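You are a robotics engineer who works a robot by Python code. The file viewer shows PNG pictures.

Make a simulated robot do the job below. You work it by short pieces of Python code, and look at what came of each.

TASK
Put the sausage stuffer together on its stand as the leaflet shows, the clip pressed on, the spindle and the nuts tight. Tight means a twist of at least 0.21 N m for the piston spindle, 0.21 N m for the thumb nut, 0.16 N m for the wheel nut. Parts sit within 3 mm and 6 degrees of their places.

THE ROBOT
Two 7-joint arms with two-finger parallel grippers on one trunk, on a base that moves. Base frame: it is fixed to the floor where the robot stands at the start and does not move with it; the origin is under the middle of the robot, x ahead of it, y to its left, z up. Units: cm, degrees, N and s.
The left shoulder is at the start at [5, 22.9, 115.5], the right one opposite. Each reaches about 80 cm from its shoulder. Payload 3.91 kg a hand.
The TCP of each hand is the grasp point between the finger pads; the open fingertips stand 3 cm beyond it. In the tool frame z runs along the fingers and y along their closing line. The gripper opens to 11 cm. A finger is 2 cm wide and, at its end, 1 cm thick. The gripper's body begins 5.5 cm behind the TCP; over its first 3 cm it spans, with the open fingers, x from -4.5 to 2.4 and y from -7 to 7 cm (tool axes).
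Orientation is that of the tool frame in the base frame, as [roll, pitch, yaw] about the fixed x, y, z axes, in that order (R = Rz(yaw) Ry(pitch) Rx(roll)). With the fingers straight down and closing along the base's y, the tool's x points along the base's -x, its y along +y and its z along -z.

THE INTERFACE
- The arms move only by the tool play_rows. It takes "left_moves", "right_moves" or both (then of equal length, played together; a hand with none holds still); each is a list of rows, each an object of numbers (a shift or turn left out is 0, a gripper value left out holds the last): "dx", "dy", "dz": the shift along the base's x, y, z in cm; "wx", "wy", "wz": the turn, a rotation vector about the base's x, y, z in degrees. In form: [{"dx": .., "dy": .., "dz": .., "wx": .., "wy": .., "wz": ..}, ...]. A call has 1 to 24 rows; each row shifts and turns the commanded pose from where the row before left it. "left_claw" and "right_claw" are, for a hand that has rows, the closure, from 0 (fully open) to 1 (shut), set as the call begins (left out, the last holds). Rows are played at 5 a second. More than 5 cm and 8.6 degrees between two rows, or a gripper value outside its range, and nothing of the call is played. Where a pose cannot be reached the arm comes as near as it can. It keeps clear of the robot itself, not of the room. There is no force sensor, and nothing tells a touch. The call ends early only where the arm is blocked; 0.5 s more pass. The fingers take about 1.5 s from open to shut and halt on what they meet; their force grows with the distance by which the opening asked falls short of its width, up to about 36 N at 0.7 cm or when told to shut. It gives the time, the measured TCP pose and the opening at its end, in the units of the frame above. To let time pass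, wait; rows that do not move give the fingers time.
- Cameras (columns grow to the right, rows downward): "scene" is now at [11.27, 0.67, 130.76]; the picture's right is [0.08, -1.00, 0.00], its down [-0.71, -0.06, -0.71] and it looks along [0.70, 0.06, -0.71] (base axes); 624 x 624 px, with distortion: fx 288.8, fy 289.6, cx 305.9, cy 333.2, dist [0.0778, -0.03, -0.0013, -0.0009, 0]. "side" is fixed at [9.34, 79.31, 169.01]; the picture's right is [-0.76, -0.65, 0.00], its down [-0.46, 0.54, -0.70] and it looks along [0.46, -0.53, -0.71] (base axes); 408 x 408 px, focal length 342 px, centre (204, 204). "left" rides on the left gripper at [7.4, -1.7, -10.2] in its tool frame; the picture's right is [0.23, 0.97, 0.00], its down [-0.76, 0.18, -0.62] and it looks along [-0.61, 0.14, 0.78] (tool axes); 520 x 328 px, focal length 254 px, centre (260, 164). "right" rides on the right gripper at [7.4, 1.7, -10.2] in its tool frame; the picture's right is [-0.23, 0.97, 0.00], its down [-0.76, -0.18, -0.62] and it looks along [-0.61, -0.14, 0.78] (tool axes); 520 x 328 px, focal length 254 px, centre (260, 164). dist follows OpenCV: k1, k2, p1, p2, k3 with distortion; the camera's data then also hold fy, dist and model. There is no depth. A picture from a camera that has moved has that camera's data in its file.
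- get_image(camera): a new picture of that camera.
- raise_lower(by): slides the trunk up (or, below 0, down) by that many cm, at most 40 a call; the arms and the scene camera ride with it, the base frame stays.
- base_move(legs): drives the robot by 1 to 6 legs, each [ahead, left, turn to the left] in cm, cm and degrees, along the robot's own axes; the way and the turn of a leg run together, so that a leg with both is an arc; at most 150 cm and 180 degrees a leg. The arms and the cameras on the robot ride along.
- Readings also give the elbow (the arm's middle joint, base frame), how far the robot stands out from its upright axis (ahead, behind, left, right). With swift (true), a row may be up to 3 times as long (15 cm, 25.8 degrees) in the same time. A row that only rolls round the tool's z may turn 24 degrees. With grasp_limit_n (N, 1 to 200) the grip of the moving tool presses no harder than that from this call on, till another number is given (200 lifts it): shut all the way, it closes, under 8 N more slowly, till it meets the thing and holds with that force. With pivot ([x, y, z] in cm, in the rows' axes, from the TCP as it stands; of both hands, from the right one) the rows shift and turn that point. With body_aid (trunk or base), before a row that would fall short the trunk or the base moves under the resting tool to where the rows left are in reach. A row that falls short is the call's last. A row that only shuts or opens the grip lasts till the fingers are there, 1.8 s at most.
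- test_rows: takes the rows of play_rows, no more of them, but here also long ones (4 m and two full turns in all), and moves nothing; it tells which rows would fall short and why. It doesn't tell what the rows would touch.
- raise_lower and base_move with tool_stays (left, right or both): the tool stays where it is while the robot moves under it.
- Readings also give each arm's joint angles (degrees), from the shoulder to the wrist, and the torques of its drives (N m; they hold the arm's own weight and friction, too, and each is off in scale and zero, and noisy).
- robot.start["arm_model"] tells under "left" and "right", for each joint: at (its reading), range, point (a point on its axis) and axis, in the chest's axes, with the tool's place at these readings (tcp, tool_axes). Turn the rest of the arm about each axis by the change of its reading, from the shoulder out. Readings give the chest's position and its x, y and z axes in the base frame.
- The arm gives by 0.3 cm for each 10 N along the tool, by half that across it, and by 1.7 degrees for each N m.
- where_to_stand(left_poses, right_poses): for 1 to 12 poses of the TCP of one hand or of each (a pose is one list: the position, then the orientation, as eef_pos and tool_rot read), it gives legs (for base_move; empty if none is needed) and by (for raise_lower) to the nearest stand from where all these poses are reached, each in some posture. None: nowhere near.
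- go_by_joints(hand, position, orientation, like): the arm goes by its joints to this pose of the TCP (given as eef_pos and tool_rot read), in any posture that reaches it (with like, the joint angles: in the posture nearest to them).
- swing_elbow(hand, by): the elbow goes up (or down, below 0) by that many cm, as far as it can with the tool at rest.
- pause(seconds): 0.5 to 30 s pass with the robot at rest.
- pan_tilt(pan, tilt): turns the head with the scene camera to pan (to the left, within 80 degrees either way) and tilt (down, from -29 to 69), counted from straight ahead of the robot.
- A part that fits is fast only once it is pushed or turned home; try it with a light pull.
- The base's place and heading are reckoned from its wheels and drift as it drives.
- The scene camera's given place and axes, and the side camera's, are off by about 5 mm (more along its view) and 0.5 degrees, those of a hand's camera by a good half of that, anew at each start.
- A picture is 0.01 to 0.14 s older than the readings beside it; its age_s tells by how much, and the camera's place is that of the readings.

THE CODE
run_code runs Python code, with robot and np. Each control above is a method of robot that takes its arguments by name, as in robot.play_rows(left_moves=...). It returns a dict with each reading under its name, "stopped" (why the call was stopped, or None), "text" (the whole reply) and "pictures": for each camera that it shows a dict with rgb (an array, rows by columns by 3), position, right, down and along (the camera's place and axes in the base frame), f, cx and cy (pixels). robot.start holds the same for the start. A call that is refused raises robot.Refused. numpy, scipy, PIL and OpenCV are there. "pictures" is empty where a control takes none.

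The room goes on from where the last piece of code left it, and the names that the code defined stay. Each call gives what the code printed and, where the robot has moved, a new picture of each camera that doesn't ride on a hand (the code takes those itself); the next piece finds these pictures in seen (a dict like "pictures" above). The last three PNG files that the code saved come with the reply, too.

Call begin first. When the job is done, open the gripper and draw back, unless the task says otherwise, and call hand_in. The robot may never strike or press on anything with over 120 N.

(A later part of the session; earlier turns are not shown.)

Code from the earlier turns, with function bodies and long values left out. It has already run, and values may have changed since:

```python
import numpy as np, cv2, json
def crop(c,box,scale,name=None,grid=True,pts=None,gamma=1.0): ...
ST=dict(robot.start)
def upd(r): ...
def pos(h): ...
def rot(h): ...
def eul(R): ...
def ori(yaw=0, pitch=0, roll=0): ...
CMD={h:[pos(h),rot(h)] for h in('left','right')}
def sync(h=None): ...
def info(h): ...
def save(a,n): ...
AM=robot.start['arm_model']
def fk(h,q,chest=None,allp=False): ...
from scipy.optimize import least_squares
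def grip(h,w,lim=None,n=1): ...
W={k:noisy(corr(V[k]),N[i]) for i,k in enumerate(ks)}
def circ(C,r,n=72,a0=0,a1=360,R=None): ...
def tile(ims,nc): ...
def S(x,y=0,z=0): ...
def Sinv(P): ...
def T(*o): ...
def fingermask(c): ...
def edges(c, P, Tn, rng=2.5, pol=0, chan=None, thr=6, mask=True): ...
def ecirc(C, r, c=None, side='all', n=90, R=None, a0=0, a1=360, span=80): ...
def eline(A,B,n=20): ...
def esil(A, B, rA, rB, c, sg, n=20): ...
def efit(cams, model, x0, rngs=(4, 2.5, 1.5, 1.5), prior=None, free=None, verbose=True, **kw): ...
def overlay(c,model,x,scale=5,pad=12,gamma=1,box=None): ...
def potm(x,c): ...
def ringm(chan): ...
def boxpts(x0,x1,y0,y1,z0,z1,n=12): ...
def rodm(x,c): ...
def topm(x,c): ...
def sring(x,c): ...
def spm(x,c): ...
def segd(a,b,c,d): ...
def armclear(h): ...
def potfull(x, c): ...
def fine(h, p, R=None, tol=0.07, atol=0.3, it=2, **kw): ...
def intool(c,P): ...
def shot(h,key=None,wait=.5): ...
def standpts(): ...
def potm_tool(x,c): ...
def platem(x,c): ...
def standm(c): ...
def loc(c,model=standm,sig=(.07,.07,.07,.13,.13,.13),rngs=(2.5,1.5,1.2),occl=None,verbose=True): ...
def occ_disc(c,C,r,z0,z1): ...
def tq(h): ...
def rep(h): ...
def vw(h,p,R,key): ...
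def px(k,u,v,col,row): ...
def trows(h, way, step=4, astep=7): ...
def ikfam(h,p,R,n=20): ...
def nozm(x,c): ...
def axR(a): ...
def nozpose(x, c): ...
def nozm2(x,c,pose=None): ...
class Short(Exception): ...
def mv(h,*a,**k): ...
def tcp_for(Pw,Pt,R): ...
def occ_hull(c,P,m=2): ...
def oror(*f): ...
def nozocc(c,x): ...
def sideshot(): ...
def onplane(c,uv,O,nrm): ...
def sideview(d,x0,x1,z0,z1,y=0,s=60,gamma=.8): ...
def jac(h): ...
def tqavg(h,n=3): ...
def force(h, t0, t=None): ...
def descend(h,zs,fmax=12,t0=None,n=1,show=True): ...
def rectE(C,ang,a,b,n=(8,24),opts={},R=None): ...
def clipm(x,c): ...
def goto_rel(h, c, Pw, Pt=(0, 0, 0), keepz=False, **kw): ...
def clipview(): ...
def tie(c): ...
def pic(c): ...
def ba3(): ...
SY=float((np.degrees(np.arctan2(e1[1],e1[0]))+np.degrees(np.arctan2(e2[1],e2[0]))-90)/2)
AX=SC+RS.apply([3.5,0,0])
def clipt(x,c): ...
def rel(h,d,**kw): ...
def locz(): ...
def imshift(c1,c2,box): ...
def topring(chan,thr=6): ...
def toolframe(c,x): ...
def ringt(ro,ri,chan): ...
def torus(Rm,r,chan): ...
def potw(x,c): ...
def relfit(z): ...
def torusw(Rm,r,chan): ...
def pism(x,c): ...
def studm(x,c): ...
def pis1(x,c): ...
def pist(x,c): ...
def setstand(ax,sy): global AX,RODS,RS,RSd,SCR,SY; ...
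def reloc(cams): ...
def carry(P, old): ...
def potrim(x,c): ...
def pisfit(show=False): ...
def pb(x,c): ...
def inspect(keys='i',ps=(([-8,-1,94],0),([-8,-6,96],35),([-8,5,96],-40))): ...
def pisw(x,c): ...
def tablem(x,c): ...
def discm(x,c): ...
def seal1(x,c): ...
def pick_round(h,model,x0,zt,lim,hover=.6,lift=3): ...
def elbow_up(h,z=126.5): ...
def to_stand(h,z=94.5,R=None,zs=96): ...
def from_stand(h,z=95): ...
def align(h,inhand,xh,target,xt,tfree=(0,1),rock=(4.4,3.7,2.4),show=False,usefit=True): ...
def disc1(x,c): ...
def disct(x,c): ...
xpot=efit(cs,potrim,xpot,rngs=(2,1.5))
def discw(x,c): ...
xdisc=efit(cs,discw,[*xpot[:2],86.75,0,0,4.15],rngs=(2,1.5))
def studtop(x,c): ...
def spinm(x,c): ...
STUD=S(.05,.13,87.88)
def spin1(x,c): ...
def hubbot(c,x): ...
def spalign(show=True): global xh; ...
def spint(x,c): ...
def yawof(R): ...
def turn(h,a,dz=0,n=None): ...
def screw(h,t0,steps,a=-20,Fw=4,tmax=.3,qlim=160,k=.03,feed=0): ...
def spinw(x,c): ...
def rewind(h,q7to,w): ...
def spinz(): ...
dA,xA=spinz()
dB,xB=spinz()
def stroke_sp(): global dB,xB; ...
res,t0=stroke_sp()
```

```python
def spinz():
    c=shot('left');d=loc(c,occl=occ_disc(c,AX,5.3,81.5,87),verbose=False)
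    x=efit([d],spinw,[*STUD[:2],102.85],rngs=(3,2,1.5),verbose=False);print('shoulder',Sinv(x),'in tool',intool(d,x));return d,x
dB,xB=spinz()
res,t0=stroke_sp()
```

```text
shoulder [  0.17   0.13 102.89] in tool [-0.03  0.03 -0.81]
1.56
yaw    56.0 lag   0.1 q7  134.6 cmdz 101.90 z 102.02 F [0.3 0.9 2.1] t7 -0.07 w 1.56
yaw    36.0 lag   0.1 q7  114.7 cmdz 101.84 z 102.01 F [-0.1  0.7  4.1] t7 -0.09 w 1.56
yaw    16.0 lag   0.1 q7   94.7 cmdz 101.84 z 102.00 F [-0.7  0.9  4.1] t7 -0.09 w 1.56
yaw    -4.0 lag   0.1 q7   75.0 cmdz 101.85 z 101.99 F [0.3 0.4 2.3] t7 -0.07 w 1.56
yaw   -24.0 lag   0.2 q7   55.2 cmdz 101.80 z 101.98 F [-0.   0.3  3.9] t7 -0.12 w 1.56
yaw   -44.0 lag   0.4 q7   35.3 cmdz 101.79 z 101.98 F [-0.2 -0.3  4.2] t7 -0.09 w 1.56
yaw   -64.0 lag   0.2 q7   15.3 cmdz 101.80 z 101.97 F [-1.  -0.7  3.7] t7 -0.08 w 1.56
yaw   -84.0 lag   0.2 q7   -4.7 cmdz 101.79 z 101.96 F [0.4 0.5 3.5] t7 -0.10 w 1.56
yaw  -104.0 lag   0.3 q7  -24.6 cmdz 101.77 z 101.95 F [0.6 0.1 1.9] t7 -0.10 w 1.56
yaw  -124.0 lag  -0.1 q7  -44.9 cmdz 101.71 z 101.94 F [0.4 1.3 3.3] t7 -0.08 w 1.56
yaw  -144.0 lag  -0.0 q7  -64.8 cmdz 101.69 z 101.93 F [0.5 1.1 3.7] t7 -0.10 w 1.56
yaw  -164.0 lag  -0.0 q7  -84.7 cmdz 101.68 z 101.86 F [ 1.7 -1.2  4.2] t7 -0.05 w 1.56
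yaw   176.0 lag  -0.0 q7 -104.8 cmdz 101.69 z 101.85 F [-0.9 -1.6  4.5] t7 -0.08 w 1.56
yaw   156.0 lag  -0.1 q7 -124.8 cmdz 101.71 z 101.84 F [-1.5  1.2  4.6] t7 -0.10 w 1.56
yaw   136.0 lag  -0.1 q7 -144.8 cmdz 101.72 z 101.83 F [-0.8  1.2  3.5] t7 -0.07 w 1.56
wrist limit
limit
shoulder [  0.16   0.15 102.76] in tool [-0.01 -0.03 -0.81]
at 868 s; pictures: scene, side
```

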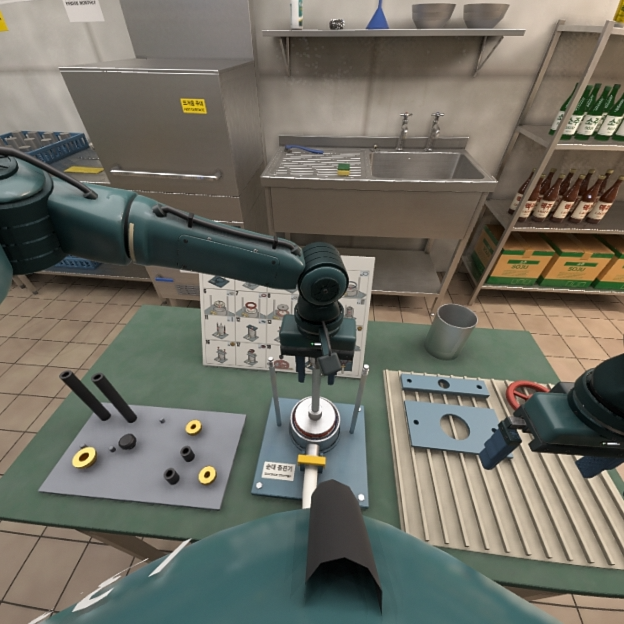

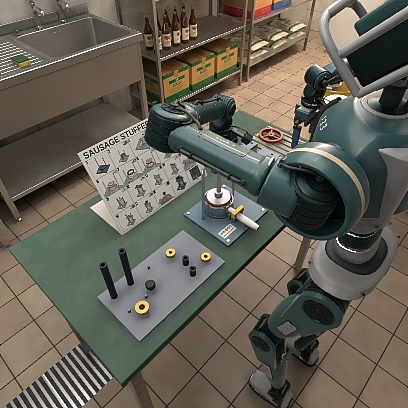

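```python
res,t0=stroke_sp()
```

```text
1.53
yaw    56.0 lag  -0.0 q7  134.2 cmdz 101.75 z 101.73 F [ 1.1 -0.2  2.2] t7 -0.09 w 1.52
yaw    36.0 lag  -0.0 q7  114.7 cmdz 101.70 z 101.72 F [1.3 0.3 2.5] t7 -0.07 w 1.52
yaw    16.0 lag   0.5 q7   95.3 cmdz 101.65 z 101.80 F [ 1.6 -0.4  5.1] t7 -0.19 w 1.53
yaw    -4.0 lag   0.4 q7   75.2 cmdz 101.69 z 101.80 F [0.9 0.  5.4] t7 -0.14 w 1.53
yaw   -24.0 lag   0.2 q7   55.3 cmdz 101.73 z 101.79 F [ 1.2 -0.   5.1] t7 -0.14 w 1.53
yaw   -44.0 lag   0.1 q7   35.3 cmdz 101.76 z 101.81 F [0.4 0.8 3.3] t7 -0.17 w 1.53
yaw   -64.0 lag   0.1 q7   15.3 cmdz 101.74 z 101.97 F [1.2 0.7 4.3] t7 -0.19 w 1.53
yaw   -84.0 lag   0.1 q7   -4.7 cmdz 101.75 z 101.97 F [ 1.8 -0.6  2.8] t7 -0.20 w 1.53
yaw  -104.0 lag   0.1 q7  -24.6 cmdz 101.71 z 101.97 F [1.3 0.6 2.2] t7 -0.15 w 1.53
yaw  -124.0 lag  -0.0 q7  -44.9 cmdz 101.66 z 101.97 F [ 0.6 -0.8  4.7] t7 -0.11 w 1.53
yaw  -144.0 lag  -0.1 q7  -64.9 cmdz 101.68 z 101.83 F [ 1.3 -0.3  5.9] t7 -0.19 w 1.53
yaw  -164.0 lag   0.2 q7  -84.8 cmdz 101.74 z 101.83 F [ 1.6 -0.3  4. ] t7 -0.12 w 1.53
yaw   176.0 lag   0.1 q7 -104.8 cmdz 101.74 z 101.83 F [1.1 1.  3.7] t7 -0.08 w 1.53
yaw   156.0 lag   0.2 q7 -124.6 cmdz 101.73 z 101.83 F [1.1 0.1 4.3] t7 -0.11 w 1.53
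yaw   136.0 lag   0.2 q7 -144.7 cmdz 101.74 z 101.83 F [1.8 1.4 5.5] t7 -0.08 w 1.53
wrist limit
limit
shoulder [  0.24   0.19 102.73] in tool [-0.02  0.   -0.81]
at 886 s; pictures: scene, side
```

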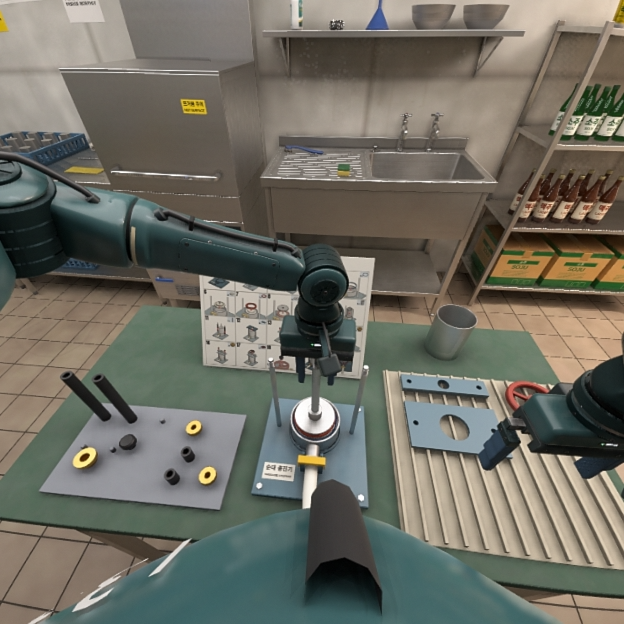

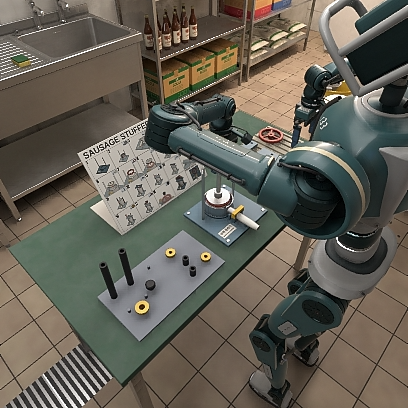

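```python
e=xB-dB['tcp'];rel('left',[e[0],e[1],-.5])
rewind('left',135,4);tA=tqavg('left',4)
turn('left',-20);f1=[tq('left')[6]];turn('left',-20);f1.append(tq('left')[6]);f2=tqavg('left',4)[6];print('free turning',tA[6],f1,f2)
print(grip('left',0,n=2));t0=tqavg('left',4)
def press_to(h,t0,Fw,k=.04,it=8):
    for i in range(it):
        F=force(h,t0)
        if abs(F[2]-Fw)<1.5: break
        rel(h,[0,0,float(np.clip((F[2]-Fw)*k,-.3,.3))])
    return F
for Fw in(12,20,28):
    print('F',press_to('left',t0,Fw))
    for i in range(3):
        turn('left',-8);a=tq('left')[6]-t0[6];b=tqavg('left',3)
        print(f"  t7 {a:.2f} rest {b[6]-t0[6]:.2f} lag {(rot('left')*CMD['left'][1].inv()).as_rotvec(degrees=True)[2]:.1f} z {pos('left')[2]:.2f}",force('left',t0,b),ST['left_width'])
    if abs(a)>.38: break
```

```text
free turning -0.05 [np.float64(-0.06), np.float64(-0.03)] -0.0225
1.56
F [-1.21  1.88 11.11]
  t7 -0.27 rest -0.21 lag 0.3 z 101.41 [-0.26 -1.39 10.2 ] 1.56
  t7 -0.21 rest -0.20 lag 0.4 z 101.41 [-0.68 -0.85 10.68] 1.56
  t7 -0.32 rest -0.23 lag 0.2 z 101.40 [-0.06 -1.38 10.93] 1.56
F [-0.92  0.   19.93]
  t7 -0.24 rest -0.20 lag 0.4 z 101.30 [ 0.68 -0.66 18.07] 1.56
  t7 -0.32 rest -0.27 lag 0.3 z 101.26 [-0.56 -0.06 16.25] 1.56
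  t7 -0.24 rest -0.29 lag 0.5 z 101.29 [-0.82 -0.51 16.85] 1.55
F [-2.49  1.9  28.89]
  t7 -0.31 rest -0.22 lag 0.3 z 101.31 [ 0.15  1.13 24.72] 1.57
  t7 -0.14 rest -0.12 lag 0.3 z 101.12 [ 0.25  0.81 23.22] 1.54
  t7 -0.36 rest -0.31 lag 0.4 z 101.04 [ 0.5   0.18 21.8 ] 1.54
at 917 s; pictures: scene, side
```

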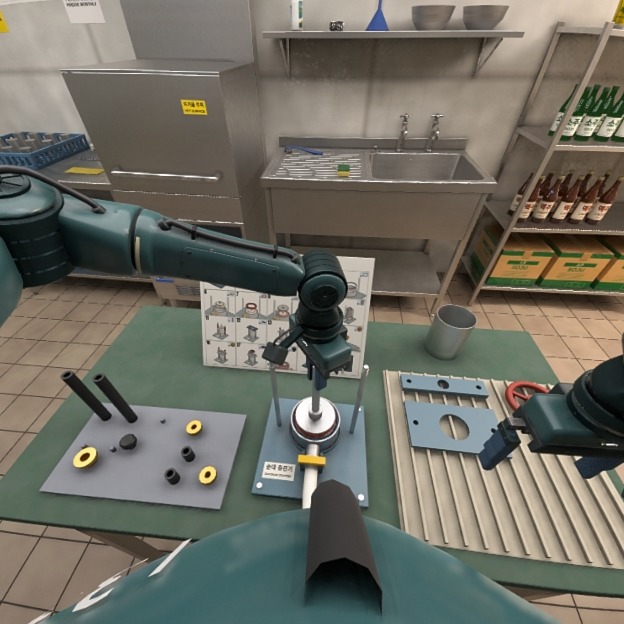

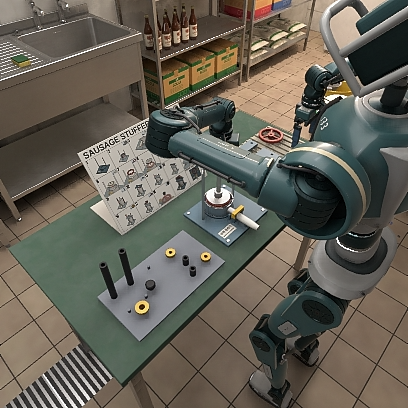

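```python
rel('left',[0,0,101.2-CMD['left'][0][2]],n=3);grip('left',3.0)
turn('left',77-ST['left_joint angles'][6]);dB,xB=spinz();e=xB-dB['tcp'];rel('left',[e[0],e[1],-.3]);t0=tqavg('left',4)
print(descend('left',[-.2]*16,t0=t0,fmax=4));print(armclear('left'))
c=shot('left');crop(c,(150,0,370,230),3.5,'a.png')
```

```text
shoulder [  0.2    0.19 102.75] in tool [ 0.01  0.06 -1.47]
cmd [  0.08   0.41 100.7 ] meas [ -0.01   0.12 100.7 ] F [-0.1  0.4  1.4]
cmd [  0.08   0.41 100.5 ] meas [ -0.05   0.23 100.44] F [-0.1  0.3  1.4]
cmd [  0.08   0.41 100.3 ] meas [  0.01   0.14 100.21] F [-0.2  0.5  1.2]
cmd [  0.08   0.41 100.1 ] meas [ -0.01   0.18 100.01] F [-0.1  0.2  0.7]
cmd [ 0.08  0.41 99.9 ] meas [ 0.03  0.21 99.92] F [-0.1  0.2  1.8]
cmd [ 0.08  0.41 99.7 ] meas [ 0.06  0.1  99.91] F [-0.2  0.8  3.2]
cmd [ 0.08  0.41 99.5 ] meas [ 0.07  0.09 99.91] F [-0.3  1.2  7.8]
True
[np.float64(16.5), np.float64(16.7)]
at 927 s; pictures: scene, side, a.png
```

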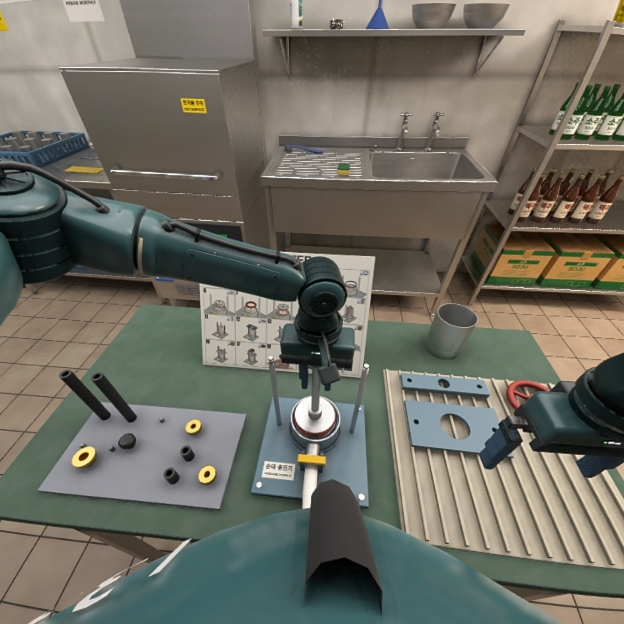

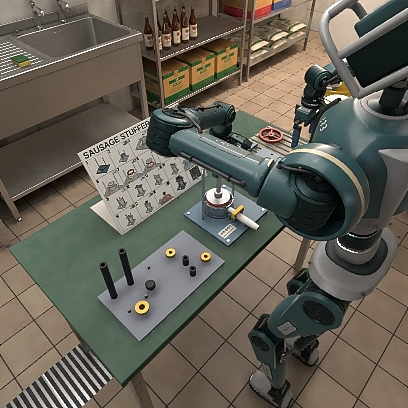

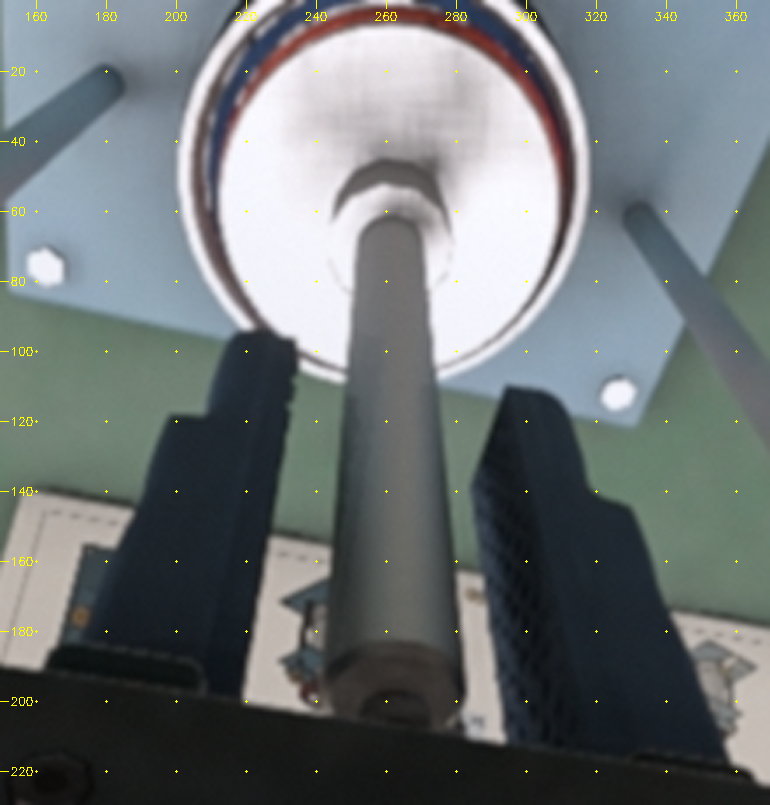

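```python
print(press_to('left',t0,26));t1=tqavg('left',6);print('zero under push',t1[6]-t0[6])
print(grip('left',0,n=2));t2=tqavg('left',4);print(t2[6]-t0[6],force('left',t0,t2))
for i in range(8):
    turn('left',-6);a=tq('left')[6]-t1[6];b=tqavg('left',4)
    print(f"  t7 {a:.2f} rest {b[6]-t1[6]:.2f} lag {(rot('left')*CMD['left'][1].inv()).as_rotvec(degrees=True)[2]:.1f} z {pos('left')[2]:.2f}",force('left',t0,b),ST['left_width'])
    if abs(b[6]-t1[6])>.42: break
```

```text
[-0.67  1.82 25.97]
zero under push 0.00916666666666667
1.52
0.022500000000000003 [-2.64  4.36 26.06]
  t7 -0.26 rest -0.08 lag 0.3 z 99.76 [-3.09  4.93 25.41] 1.52
  t7 -0.24 rest -0.21 lag 0.5 z 99.75 [-2.59  2.16 23.01] 1.52
  t7 -0.34 rest -0.24 lag 0.3 z 99.75 [-0.9   2.4  25.18] 1.52
  t7 -0.29 rest -0.20 lag 0.6 z 99.75 [-0.38  2.61 25.21] 1.51
  t7 -0.38 rest -0.31 lag 0.6 z 99.65 [-0.63  2.77 25.09] 1.51
  t7 -0.42 rest -0.35 lag 0.6 z 99.65 [-0.47  1.84 22.89] 1.51
  t7 -0.51 rest -0.41 lag 0.6 z 99.65 [-0.59  1.6  24.81] 1.51
  t7 -0.50 rest -0.43 lag 1.0 z 99.65 [-0.87 -0.36 24.35] 1.51
at 955 s; pictures: scene, side
```

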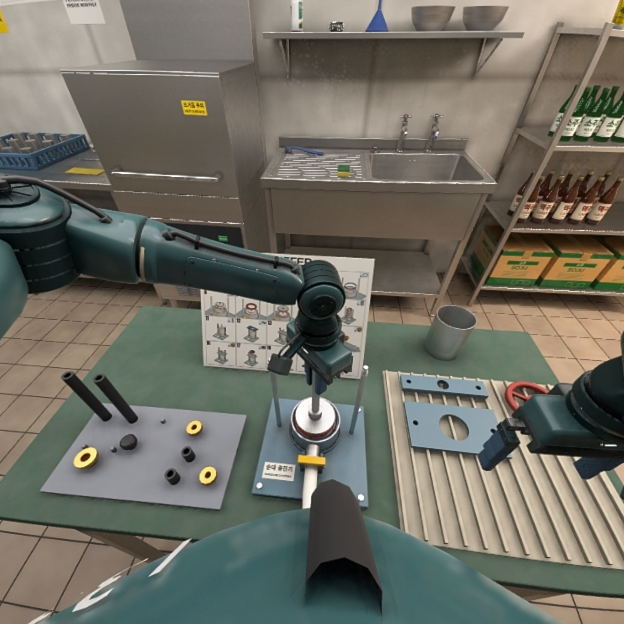

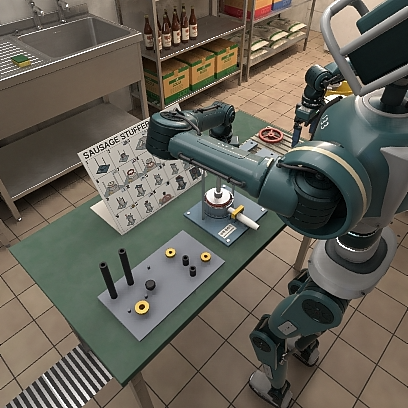

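```python
import inspect as _insp
print(pos('left'), eul(rot('left')), CMD['left'][0])
```

```text
[61.46 10.91 99.65] [-180.0, 0.6999999999999946, 131.1] [61.37 11.27 98.64]
at 955 s; pictures: none, as the robot has not moved
```

```python
print(grip('left',3.5,lim=200,n=3))
print(pos('left'),CMD['left'][0])
mv('left',[CMD['left'][0][0],CMD['left'][0][1],111],CMD['left'][1],step=2.5,maxerr=2)
info()
```

```text
3.46
[61.48 10.92 99.64] [61.37 11.27 98.64]
Traceback (most recent call last):
  File "code117", line 4, in <module>
    info()
    ~~~~^^
TypeError: info() missing 1 required positional argument: 'h'
at 958 s; pictures: scene, side
```

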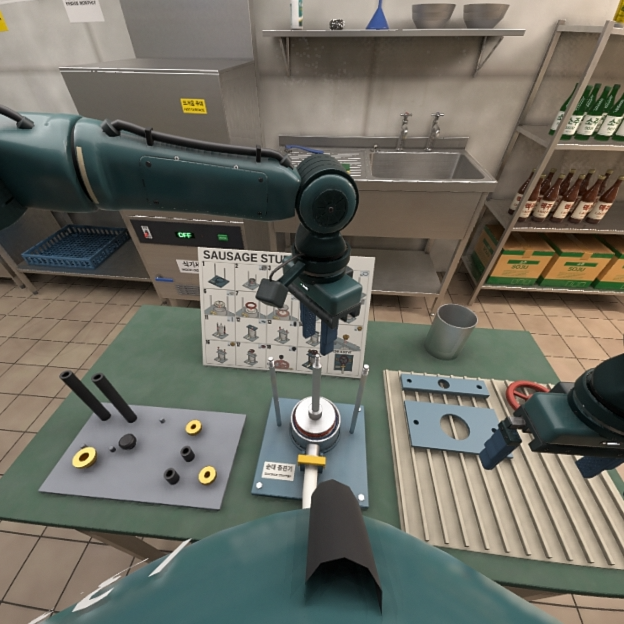

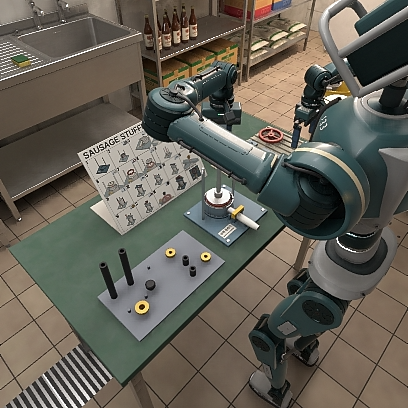

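```python
info('left');info('right')
```

```text
left [ 61.53  11.   111.16] [-179.9    0.2  130. ] w 3.46 q [107.4, 16.2, -103.1, 95.5, 106.1, -80.6, 26.4] tq [14.04, 0.84, 6.48, -1.65, 0.0, -0.17, 0.0]
right [ 48.01 -17.97 104.02] [179.9  -0.2 180. ] w 11.0 q [113.3, 76.5, -121.5, 138.4, -92.8, 80.3, -119.8] tq [9.82, -2.83, 3.33, 0.24, 0.03, 0.05, 0.06]
at 958 s; pictures: none, as the robot has not moved
```

```python
print(ST.keys())
print({k:ST[k] for k in ST if 'chest' in k or 'base' in k or 'elbow' in k})
mv('left',S(-4,2,111),ori(SY),step=2.5)
c=shot('left','l0');save(crop(c,(0,0,520,328),2),'a.png')
```

```text
dict_keys(['stopped', 'text', 't', 'left_eef_pos', 'left_tool_rot', 'left_width', 'left_joint angles', 'left_joint torques', 'left_elbow', 'right_eef_pos', 'right_tool_rot', 'right_width', 'right_joint angles', 'right_joint torques', 'right_elbow', 'trunk travel left (down, up)', 'robot x, y, heading', 'stands out', 'chest position', 'chest axes', 'head pan, tilt', 'pictures', 'arm_model', "right joints allow a turn about the tool's z of", "left joints allow a turn about the tool's z of", 'left hand out of reach, approached as far as the arm can'])
{'left_elbow': [52.93, 39.35, 134.19], 'right_elbow': [31.71, -42.59, 128.1], 'chest position': [18.64, 10.1, 125.66], 'chest axes': [[1.0, -0.0078, 0.0001], [0.0078, 1.0, 0.0], [-0.0001, 0.0, 1.0]]}
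at 960 s; pictures: scene, side, a.png
```

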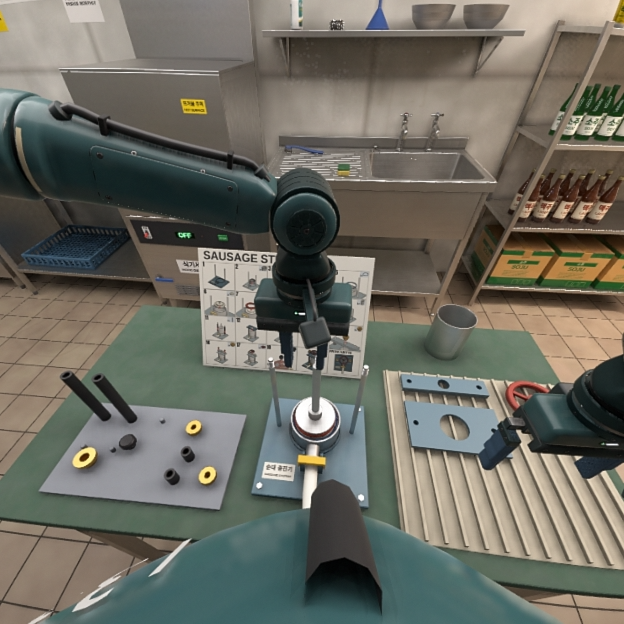

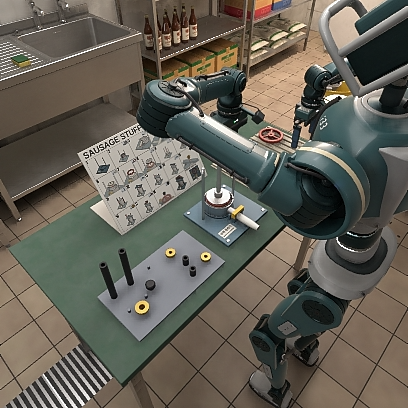

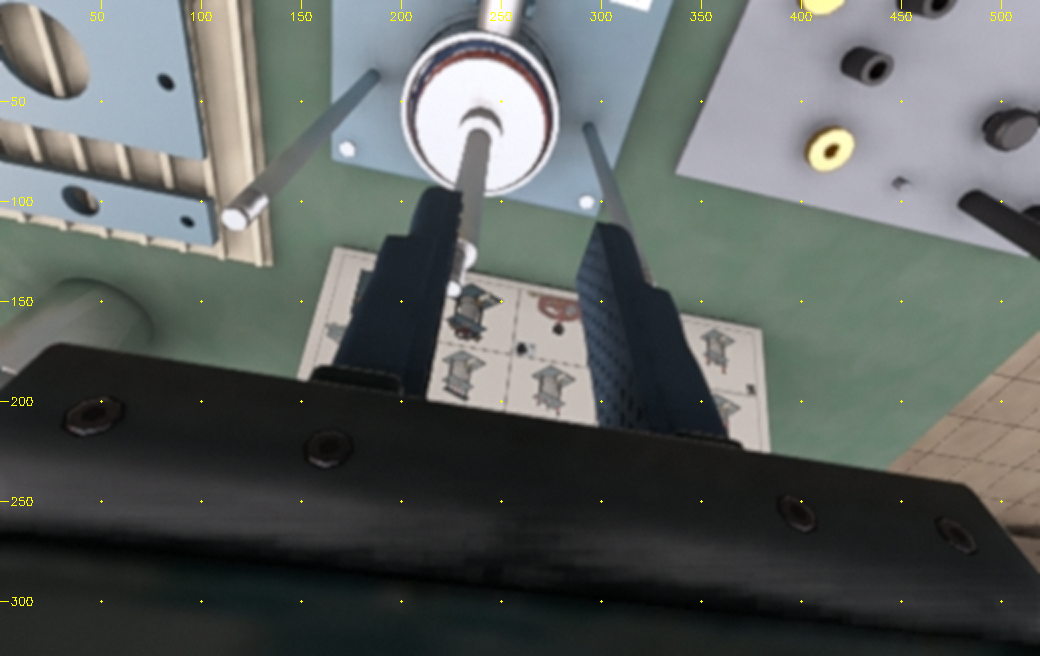

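```python
grip('left',11,n=2)
ds=[]
for p,y in (((-7,0,110),0),((-7,6,110),-25)):
    mv('left',S(*p),ori(SY+y),step=3);c=shot('left');ds.append(loc(c,occl=occ_disc(c,AX,5.3,81.5,87)))
xp=efit(ds,potrim,[*xpot[:2],85.65],rngs=(2,1.5),free=[0,1]);print('pot',Sinv(xp))
xd=efit(ds,discw,xdisc,rngs=(2,1.5),free=[0,1,2]);print('disc',Sinv(xd[:3]),xd[3:])
xs=efit(ds,spinw,[*S(.2,.2)[:2],102.75],rngs=(3,2,1.5));print('spin',Sinv(xs))
save(tile([overlay(d,lambda x,c:potrim(xp,c)+discw(xd,c)+spinw(xs,c),None,4,pad=30) for d in ds],2),'a.png')
```

```text
loc [ 0.07 -0.02  0.02 -0.02  0.02  0.08] n 186 scr 1 tcp [ -6.93  -0.09 110.04]
loc [ 0.01 -0.03  0.06 -0.01  0.1   0.09] n 185 scr 3 tcp [ -6.88   5.89 110.12]
fit [61.348, 10.828, 85.65] n 170 med 0.36
pot [ 0.07 -0.03 85.65]
fit [61.471, 10.944, 86.712, 0.09, 0.055, 4.157] n 152 med 0.21
disc [ 0.19  0.09 86.71] [0.09 0.06 4.16]
fit [61.507, 10.948, 102.837] n 122 med 0.18
spin [  0.23   0.1  102.84]
at 965 s; pictures: scene, side, a.png
```

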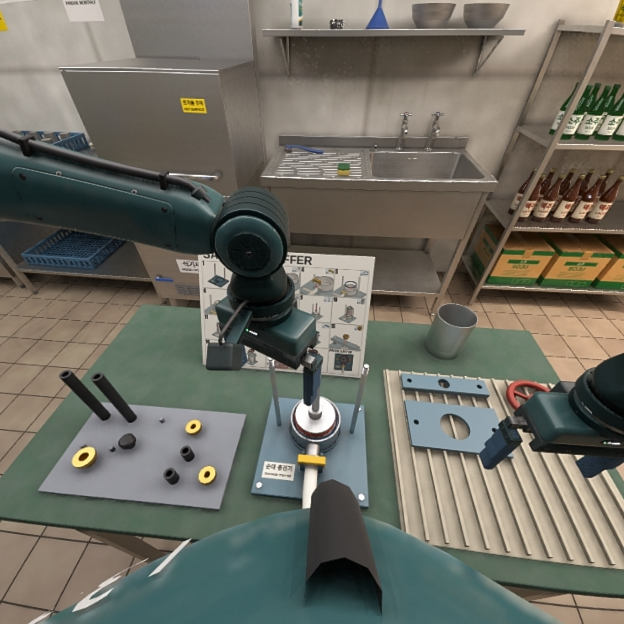

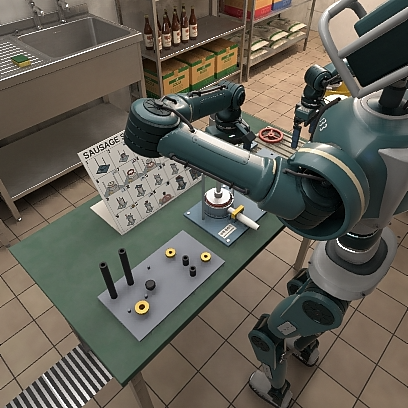

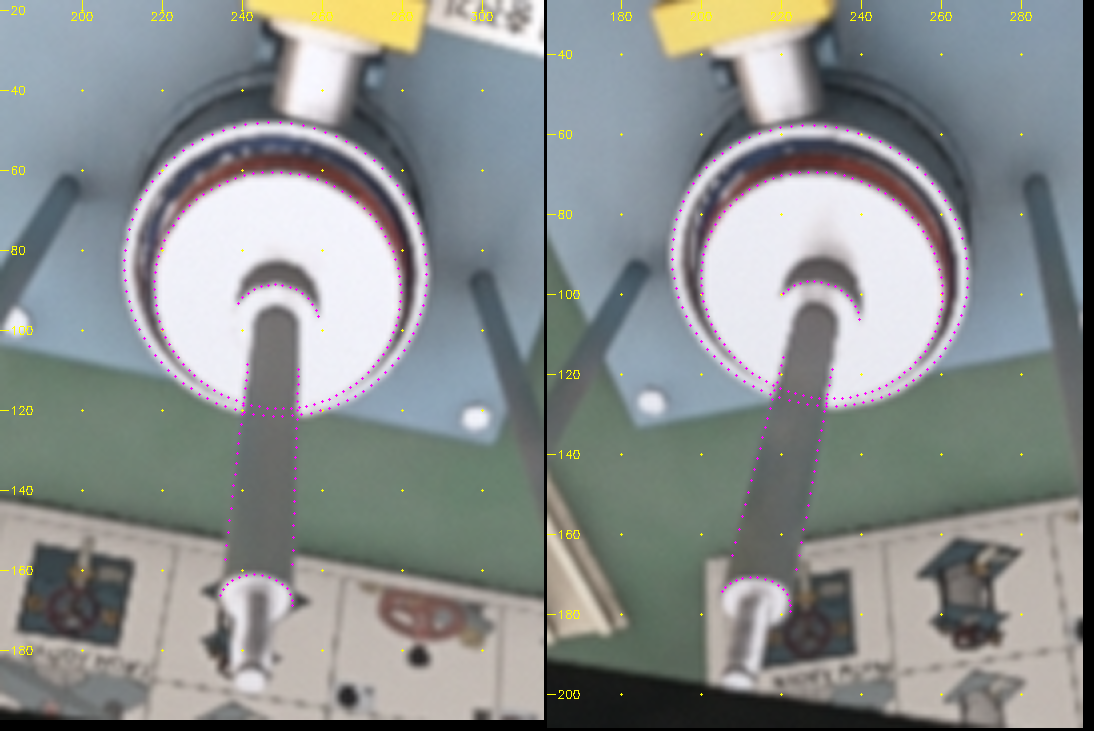

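```python
xpot=xp;xdisc=xd;XSP=xs
mv('left',[50,40,110],ori(0),step=4);mv('left',[48,42,106],ori(0),step=4)
print(AM['right']['range'])
for nm,p,R in (('pick',[88.4,-23.4,90],ori(180-10,-60)),('top',S(0,0,116),ori(180+SY,-60)),('low',S(0,0,95),ori(180+SY,-60)),('pick cb',[88.4,-23.4,90],ori(-10,60)),('top cb',S(0,0,116),ori(SY,60)),('low cb',S(0,0,95),ori(SY,60))):
    print(nm);ikfam('right',p,R,n=16)
```

```text
[[-66.0, 170.0], [-23.0, 147.0], [-147.0, 147.0], [2.0, 144.0], [-164.0, 164.0], [-115.0, 115.0], [-172.0, 172.0]]
pick
[ 37.  -4.  25.  54.  -3. -29. 163.] elbow [ 43.57 -11.87 102.54] margin 9
[  36.   17.  -18.   54.   -0.  -29. -152.] elbow [ 42.37 -21.59 103.13] margin 20
[  38.   21.  -28.   54.    1.  -29. -142.] elbow [ 42.64 -23.48 104.18] margin 30
[  41.   25.  -38.   54.    1.  -29. -133.] elbow [ 43.07 -25.08 105.43] margin 39
[  43.   27.  -45.   54.    2.  -29. -126.] elbow [ 43.47 -26.06 106.44] margin 46
[  74.   31. -120.   54.    4.  -28.  -64.] elbow [ 49.39 -27.64 117.76] margin 27
top
low
[  7.   2. -54. 108. 138.  76.  55.] elbow [ 28.54 -12.14  95.49] margin 25
[ -3.  -8. -44. 108. 131.  65.  44.] elbow [23.   -7.17 95.57] margin 15
[  28.   12.  -73.  108.  -28.  -89. -106.] elbow [ 38.05 -17.31  99.1 ] margin 26
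[  29.   12.  -75.  108.  -27.  -90. -105.] elbow [ 38.82 -17.57  99.58] margin 25
[ 35.  13. -81. 108. -23. -92. -99.] elbow [ 41.19 -18.19 101.23] margin 23
[ 36.  13. -81. 108. -22. -93. -99.] elbow [ 41.38 -18.22 101.38] margin 22
[ 43.  14. -88. 108. -17. -95. -92.] elbow [ 44.16 -18.57 103.75] margin 20
pick cb
[ 40.  24. -35.  54.   1. -29.  45.] elbow [ 42.94 -24.65 105.06] margin 47
[ 54.  33. -73.  54.   3. -29.  78.] elbow [ 45.43 -28.4  110.71] margin 52
top cb
[  96.   11.  -96.  123. -143.  107.  -71.] elbow [ 54.01 -16.94 129.05] margin 8
low cb
[  1.  -4. -48. 108. -46. -70.  48.] elbow [25.36 -9.5  95.29] margin 19
[ 12.   4. -58. 108. -39. -79.  59.] elbow [ 30.6  -13.57  95.91] margin 27
[ 18.   8. -64. 108. -35. -83.  65.] elbow [ 33.71 -15.46  96.93] margin 31
[ 20.   9. -66. 108. -33. -85.  67.] elbow [ 34.79 -15.95  97.39] margin 30
[  24.   10.  -70.  108.  149.   87. -110.] elbow [ 36.42 -16.69  98.18] margin 15
[ 32.  13. -78. 108. -25. -91.  78.] elbow [ 39.99 -17.91 100.36] margin 24
[ 39.  14. -85. 108. -20. -94.  85.] elbow [ 42.82 -18.46 102.55] margin 21
at 967 s; pictures: scene, side
```

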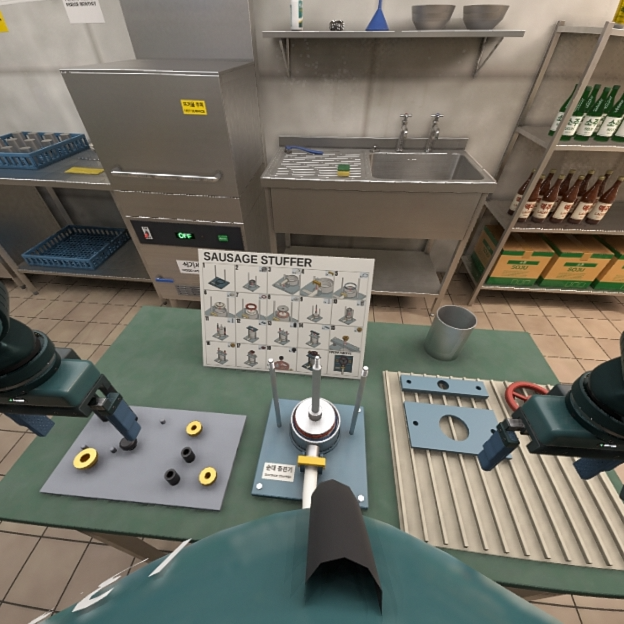

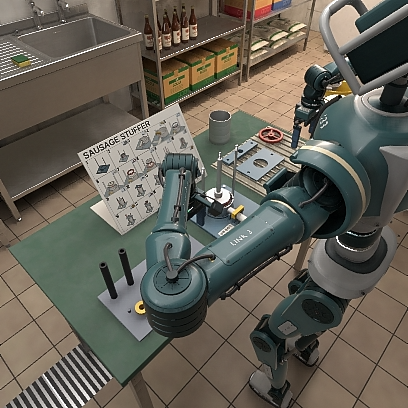

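```python
def ikbest(h,p,R,q0,wm=.02):
    rg=np.array(AM[h]['range']);mid=rg.mean(1);half=(rg[:,1]-rg[:,0])/2
    def f(q):
        P,T_=fk(h,q);return np.r_[(P-p)*3,(T_*R.inv()).as_rotvec()*60,((q-mid)/half)**3*.3]
    s=least_squares(f,q0,bounds=(rg[:,0],rg[:,1]),max_nfev=80);q=s.x
    return q,np.linalg.norm(s.fun[:6])/3,np.minimum(q-rg[:,0],rg[:,1]-q).min()
for th in(50,65):
  for b in((0,0),(-12,0),(-12,15),(-18,10)):
    for yw in(0,15):
        o=[];q=np.array([43,27,-60,80,2,-50,-110.])
        for z in(95,105,117):
            q,e,m=ikbest('right',S(0,0,z)-[b[0],b[1],0],ori(180+SY+yw,-th),q);o.append((round(e,1),round(m)))
        print(th,b,yw,o,np.round(q))
```

```text
50 (0, 0) 0 [(np.float64(0.0), 22), (np.float64(0.0), 6), (np.float64(0.0), 24)] [ 115.   10. -104.  120.   60.  -88.  -65.]
50 (0, 0) 15 [(np.float64(0.0), 30), (np.float64(0.0), 21), (np.float64(0.0), 19)] [ 110.   19. -101.  125.   53.  -81.  -79.]
50 (-12, 0) 0 [(np.float64(0.0), 34), (np.float64(0.0), 32), (np.float64(0.0), 34)] [104.  12. -99.  98.  52. -81. -87.]
50 (-12, 0) 15 [(np.float64(0.0), 41), (np.float64(0.0), 43), (np.float64(0.0), 42)] [  98.   20.  -94.  102.   49.  -72. -102.]
50 (-12, 15) 0 [(np.float64(0.0), 41), (np.float64(0.0), 32), (np.float64(0.0), 30)] [ 98.  40. -94. 114.  47. -78. -99.]
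50 (-12, 15) 15 [(np.float64(0.0), 40), (np.float64(0.0), 32), (np.float64(0.0), 29)] [  94.   47.  -89.  115.   51.  -66. -117.]
50 (-18, 10) 0 [(np.float64(0.0), 47), (np.float64(0.0), 44), (np.float64(0.0), 40)] [  96.   27.  -93.   96.   47.  -75. -103.]
50 (-18, 10) 15 [(np.float64(0.0), 52), (np.float64(0.0), 48), (np.float64(0.0), 46)] [  94.   33.  -90.   98.   52.  -63. -119.]
65 (0, 0) 0 [(np.float64(0.0), 31), (np.float64(0.0), 22), (np.float64(0.0), 3)] [  40.   -4.  -57.  124.  -26. -112. -135.]
65 (0, 0) 15 [(np.float64(0.0), 31), (np.float64(0.0), 19), (np.float64(0.0), 13)] [  73.   19.  -79.  131.   15. -102. -101.]
65 (-12, 0) 0 [(np.float64(0.0), 33), (np.float64(0.0), 28), (np.float64(0.0), 21)] [ 80.  13. -82. 104.  17. -94. -97.]
65 (-12, 0) 15 [(np.float64(0.0), 41), (np.float64(0.0), 40), (np.float64(0.0), 35)] [ 89.  22. -91. 109.  24. -75. -96.]
65 (-12, 15) 0 [(np.float64(0.0), 41), (np.float64(0.0), 30), (np.float64(0.0), 24)] [ 86.  42. -88. 120.  23. -81. -95.]
65 (-12, 15) 15 [(np.float64(0.0), 40), (np.float64(0.0), 29), (np.float64(0.0), 23)] [  83.   50.  -84.  121.   27.  -62. -108.]
65 (-18, 10) 0 [(np.float64(0.0), 46), (np.float64(0.0), 43), (np.float64(0.0), 39)] [ 87.  29. -89. 102.  24. -76. -97.]
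65 (-18, 10) 15 [(np.float64(0.0), 53), (np.float64(0.0), 44), (np.float64(0.0), 39)] [  86.   37.  -87.  105.   27.  -59. -108.]
at 967 s; pictures: none, as the robot has not moved
```

```python
mv('right',[52,-30,114],ori(-20),step=4)
RB=ori(172,-50);p=np.array([78,-24,108.])
q,e,m=ikbest('right',p,RB,np.array([70,30,-90,70,10,-50,-90.]));print(q,e,m,fk('right',q,allp=True)[2][3])
try:
    r=upd(robot.go_by_joints(hand='right',position=p.tolist(),orientation=RB.as_euler('xyz',degrees=True).tolist(),like=q.tolist()));print(r['text'][:300]);sync('right');info('right')
except robot.Refused as e: print('refused',e)
```

```text
[  75.56   61.67  -82.17  101.56   39.7   -56.08 -118.04] 0.00012288609787045225 42.44356952439304 [ 39.14 -39.35 122.28]
t: 973.0
left_eef_pos: [47.84, 41.65, 105.96]
left_tool_rot: [-180.0, 0.0, 180.0]
left_width: 10.98
left_joint angles: [115.3, 86.4, -119.9, 137.7, 87.5, -85.7, 51.4]
left_joint torques: [6.16, -2.77, 5.06, 0.37, -0.03, -0.1, -0.01]
left_elbow: [27.77, 63.6, 127.16]
right_eef_pos: [78.01, -24.05, 10
right [ 78.01 -24.05 108.03] [-179.9  -50.    -8. ] w 11.0 q [73.0, 61.5, -79.8, 101.3, 39.0, -56.0, -118.7] tq [16.94, 2.21, 4.65, 0.79, -0.72, 0.56, 0.0]
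at 973 s; pictures: scene, side
```

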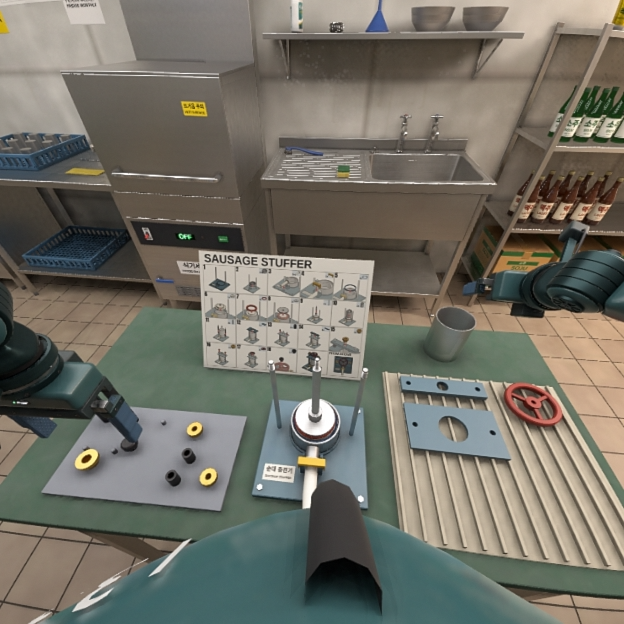

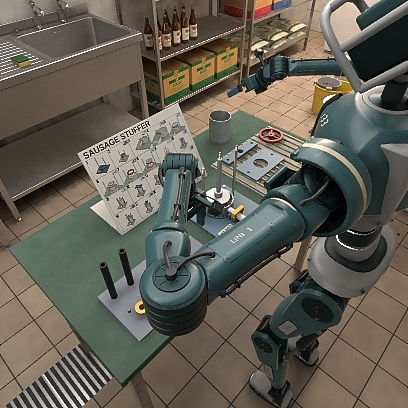

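```python
shot('right','b0')
mv('right',[76,-24,99],ori(180,-60),step=3);shot('right','b1')
mv('right',[86,-23.4,100],ori(180,-50),step=3);shot('right','b2')
save(tile([crop(W[k],(0,0,520,328),1.5) for k in('b0','b1','b2')],2),'a.png');info('right')
```

```text
right [ 86.02 -23.37  99.99] [179.7 -50.1   0.2] w 11.0 q [72.4, 47.4, -88.6, 73.4, 44.3, -34.6, -130.1] tq [19.45, 3.32, 4.26, 0.76, -0.44, 0.75, 0.05]
at 977 s; pictures: scene, side, a.png
```

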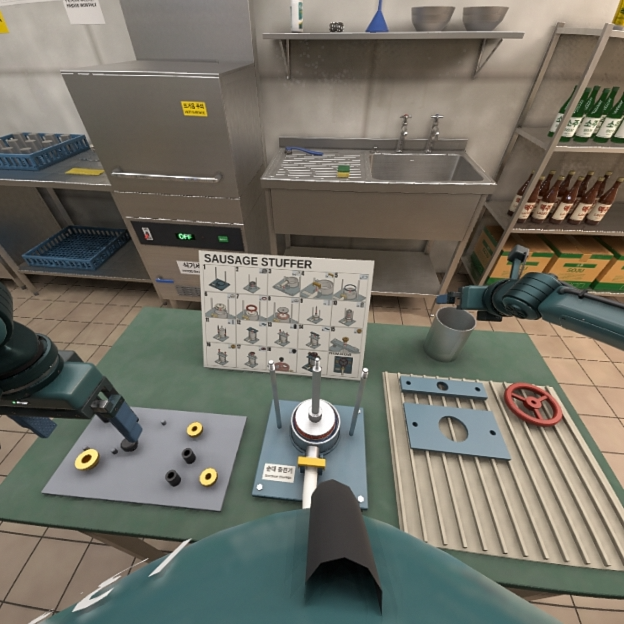

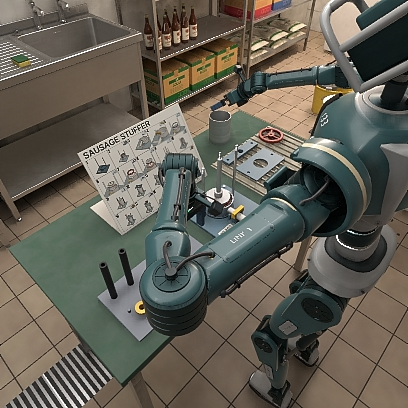

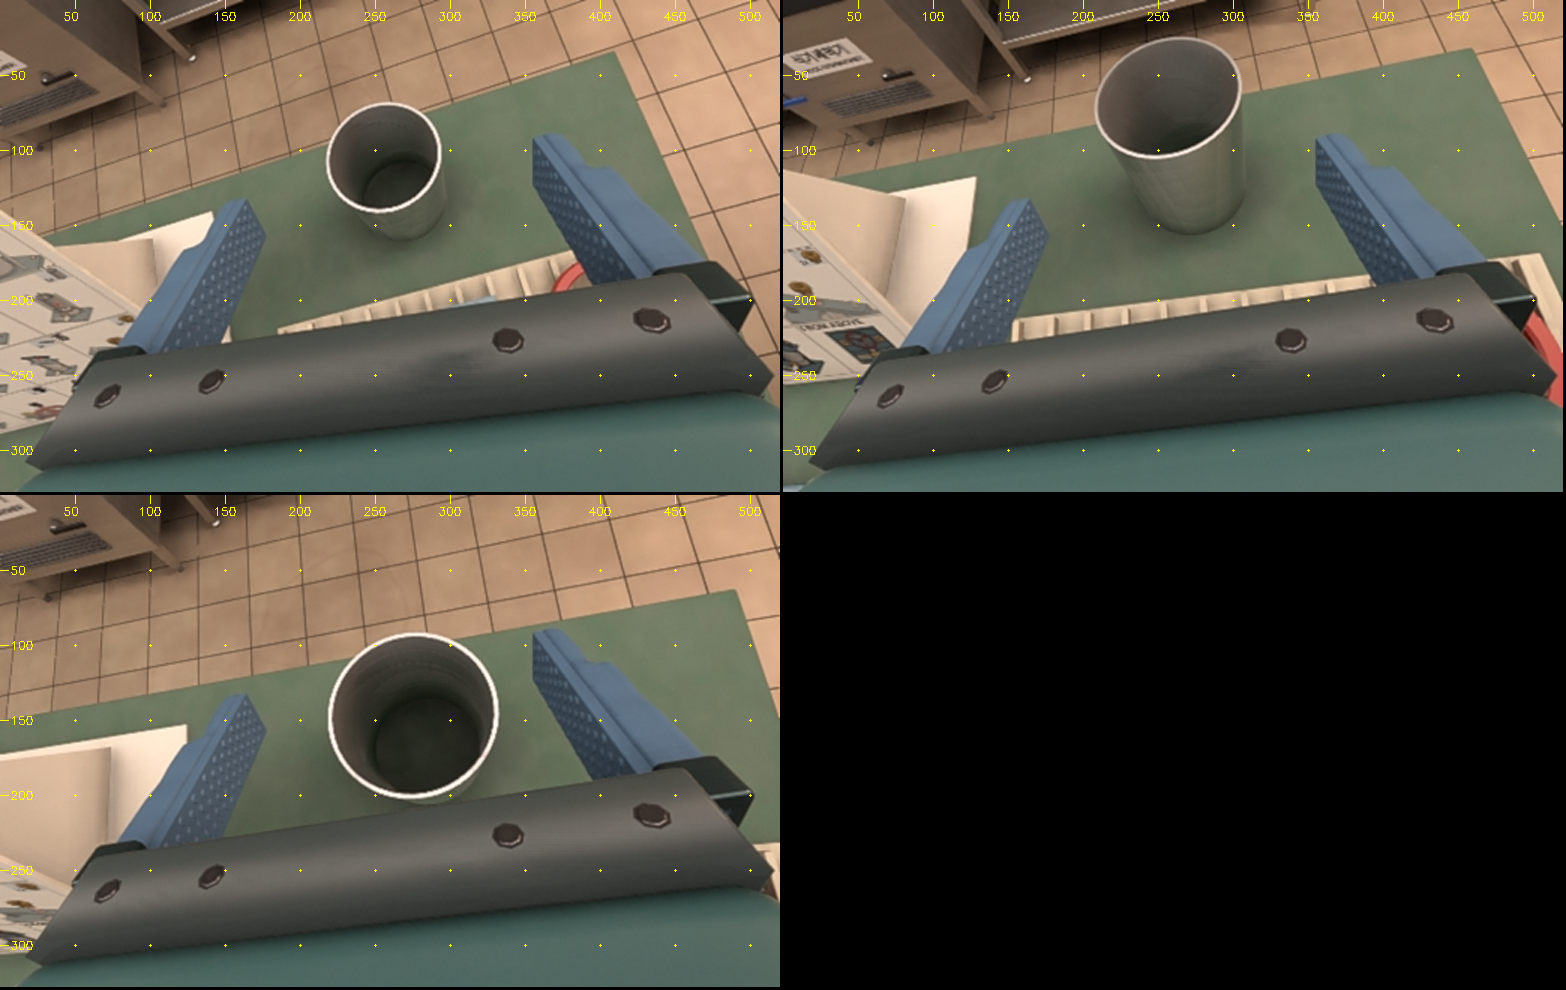

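```python
P,e=T(('b0',(256,104.5)),('b1',(257,64)),('b2',(275.5,147)));print(P,e)
def rimw(x,c): return [(*ecirc(x[:3],x[3]),{'pol':-1}),(*ecirc(x[:3],x[4]),{'pol':1})]
cams=[W[k] for k in('b0','b1','b2')]
xb=efit(cams,rimw,[*P,4.7,4.4],rngs=(5,3,2,1.5))
save(tile([overlay(c,lambda x,c:rimw(xb,c)+[ecirc([*xb[:2],80],xb[3])],None,4,pad=15) for c in cams],3),'a.png')
```

```text
[ 88.65 -23.81  91.83] [0.2, 0.1, 0.3]
fit [88.877, -23.635, 91.88, 4.762, 4.497] n 540 med 0.2
at 977 s; pictures: a.png
```

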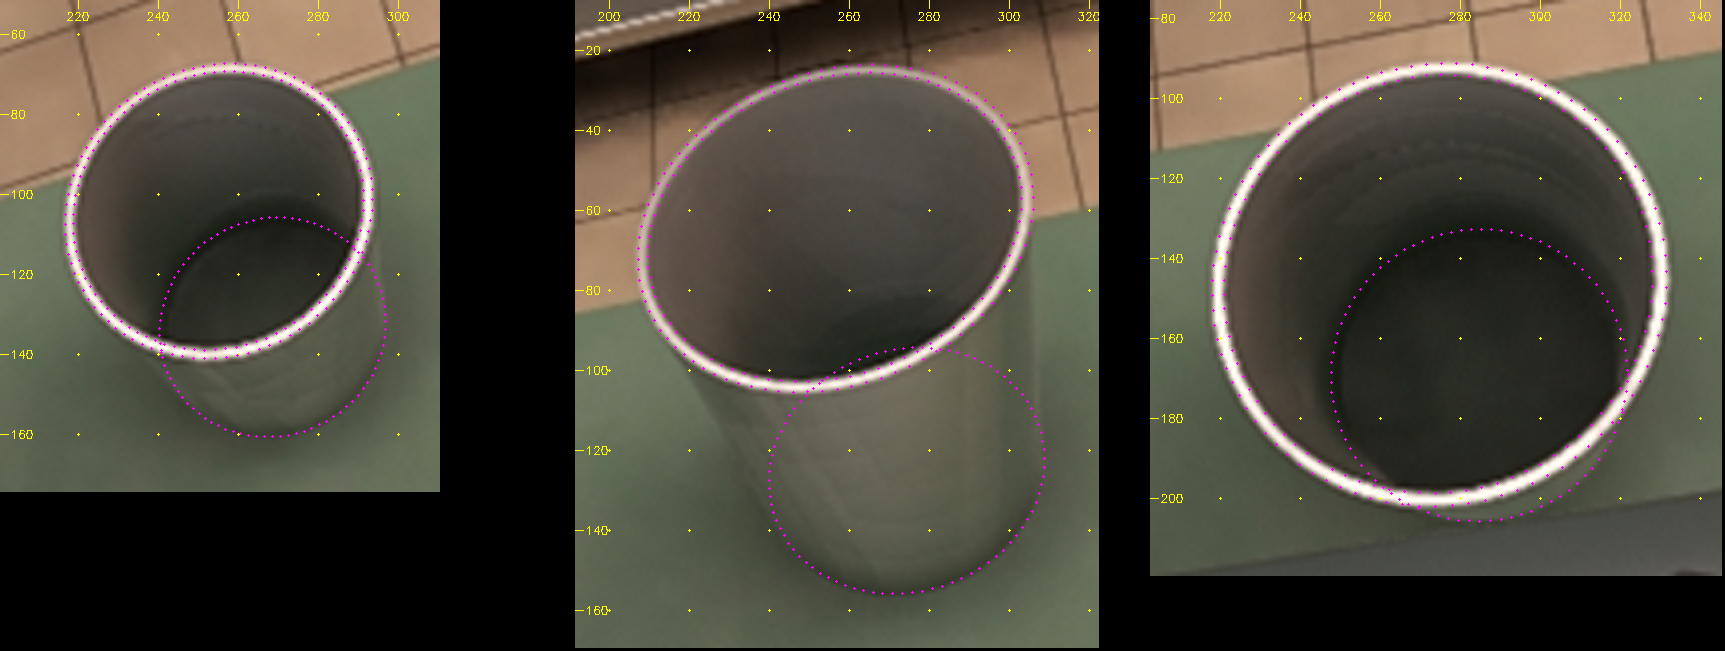

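```python
RB=ori(180,-50);zt=RB.apply([0,0,1]);print(zt)
G=np.array([xb[0],xb[1],xb[2]-2.2])-.5*zt
mv('right',G+[0,0,6],RB,step=2);c=shot('right');x1=efit([c],rimw,xb,rngs=(3,2,1.5),free=[0,1,2]);print(x1[:3]-c['tcp'])
t0=tqavg('right',2)
goto_rel('right',c,np.array([x1[0],x1[1],x1[2]-2.2])-.5*zt+[0,0,2],step=1);print(force('right',t0))
c=shot('right');x1=efit([c],rimw,x1,rngs=(3,2,1.5),free=[0,1,2]);print(x1[:3]-c['tcp'])
goto_rel('right',c,np.array([x1[0],x1[1],x1[2]-2.2])-.5*zt,step=.7);print(force('right',t0))
c=shot('right');x1=efit([c],rimw,x1,rngs=(3,2,1.5),free=[0,1,2]);print(x1[:3]-c['tcp'],intool(c,x1[:3]))
save(overlay(c,rimw,x1,2,box=(0,0,520,328)),'a.png');info('right')
```

```text
[ 0.77 -0.   -0.64]
fit [88.817, -23.68, 91.897, 4.762, 4.497] n 123 med 0.25
[ 0.3  -0.03 -4.22]
[ 6.7   0.21 -4.19]
fit [88.847, -23.611, 91.924, 4.762, 4.497] n 114 med 0.41
[ 0.42 -0.01 -0.  ]
[ 0.03 -0.44  0.22]
fit [88.922, -23.608, 92.017, 4.762, 4.497] n 93 med 0.44
[ 0.39 -0.07  1.93] [ 1.73  0.07 -0.94]
right [ 88.47 -23.56  90.06] [179.7 -50.1   0.2] w 11.0 q [64.3, 34.6, -90.0, 49.3, 45.3, -20.2, -133.7] tq [21.35, 2.83, 3.34, 0.48, -0.22, 0.75, 0.03]
at 983 s; pictures: scene, side, a.png
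```

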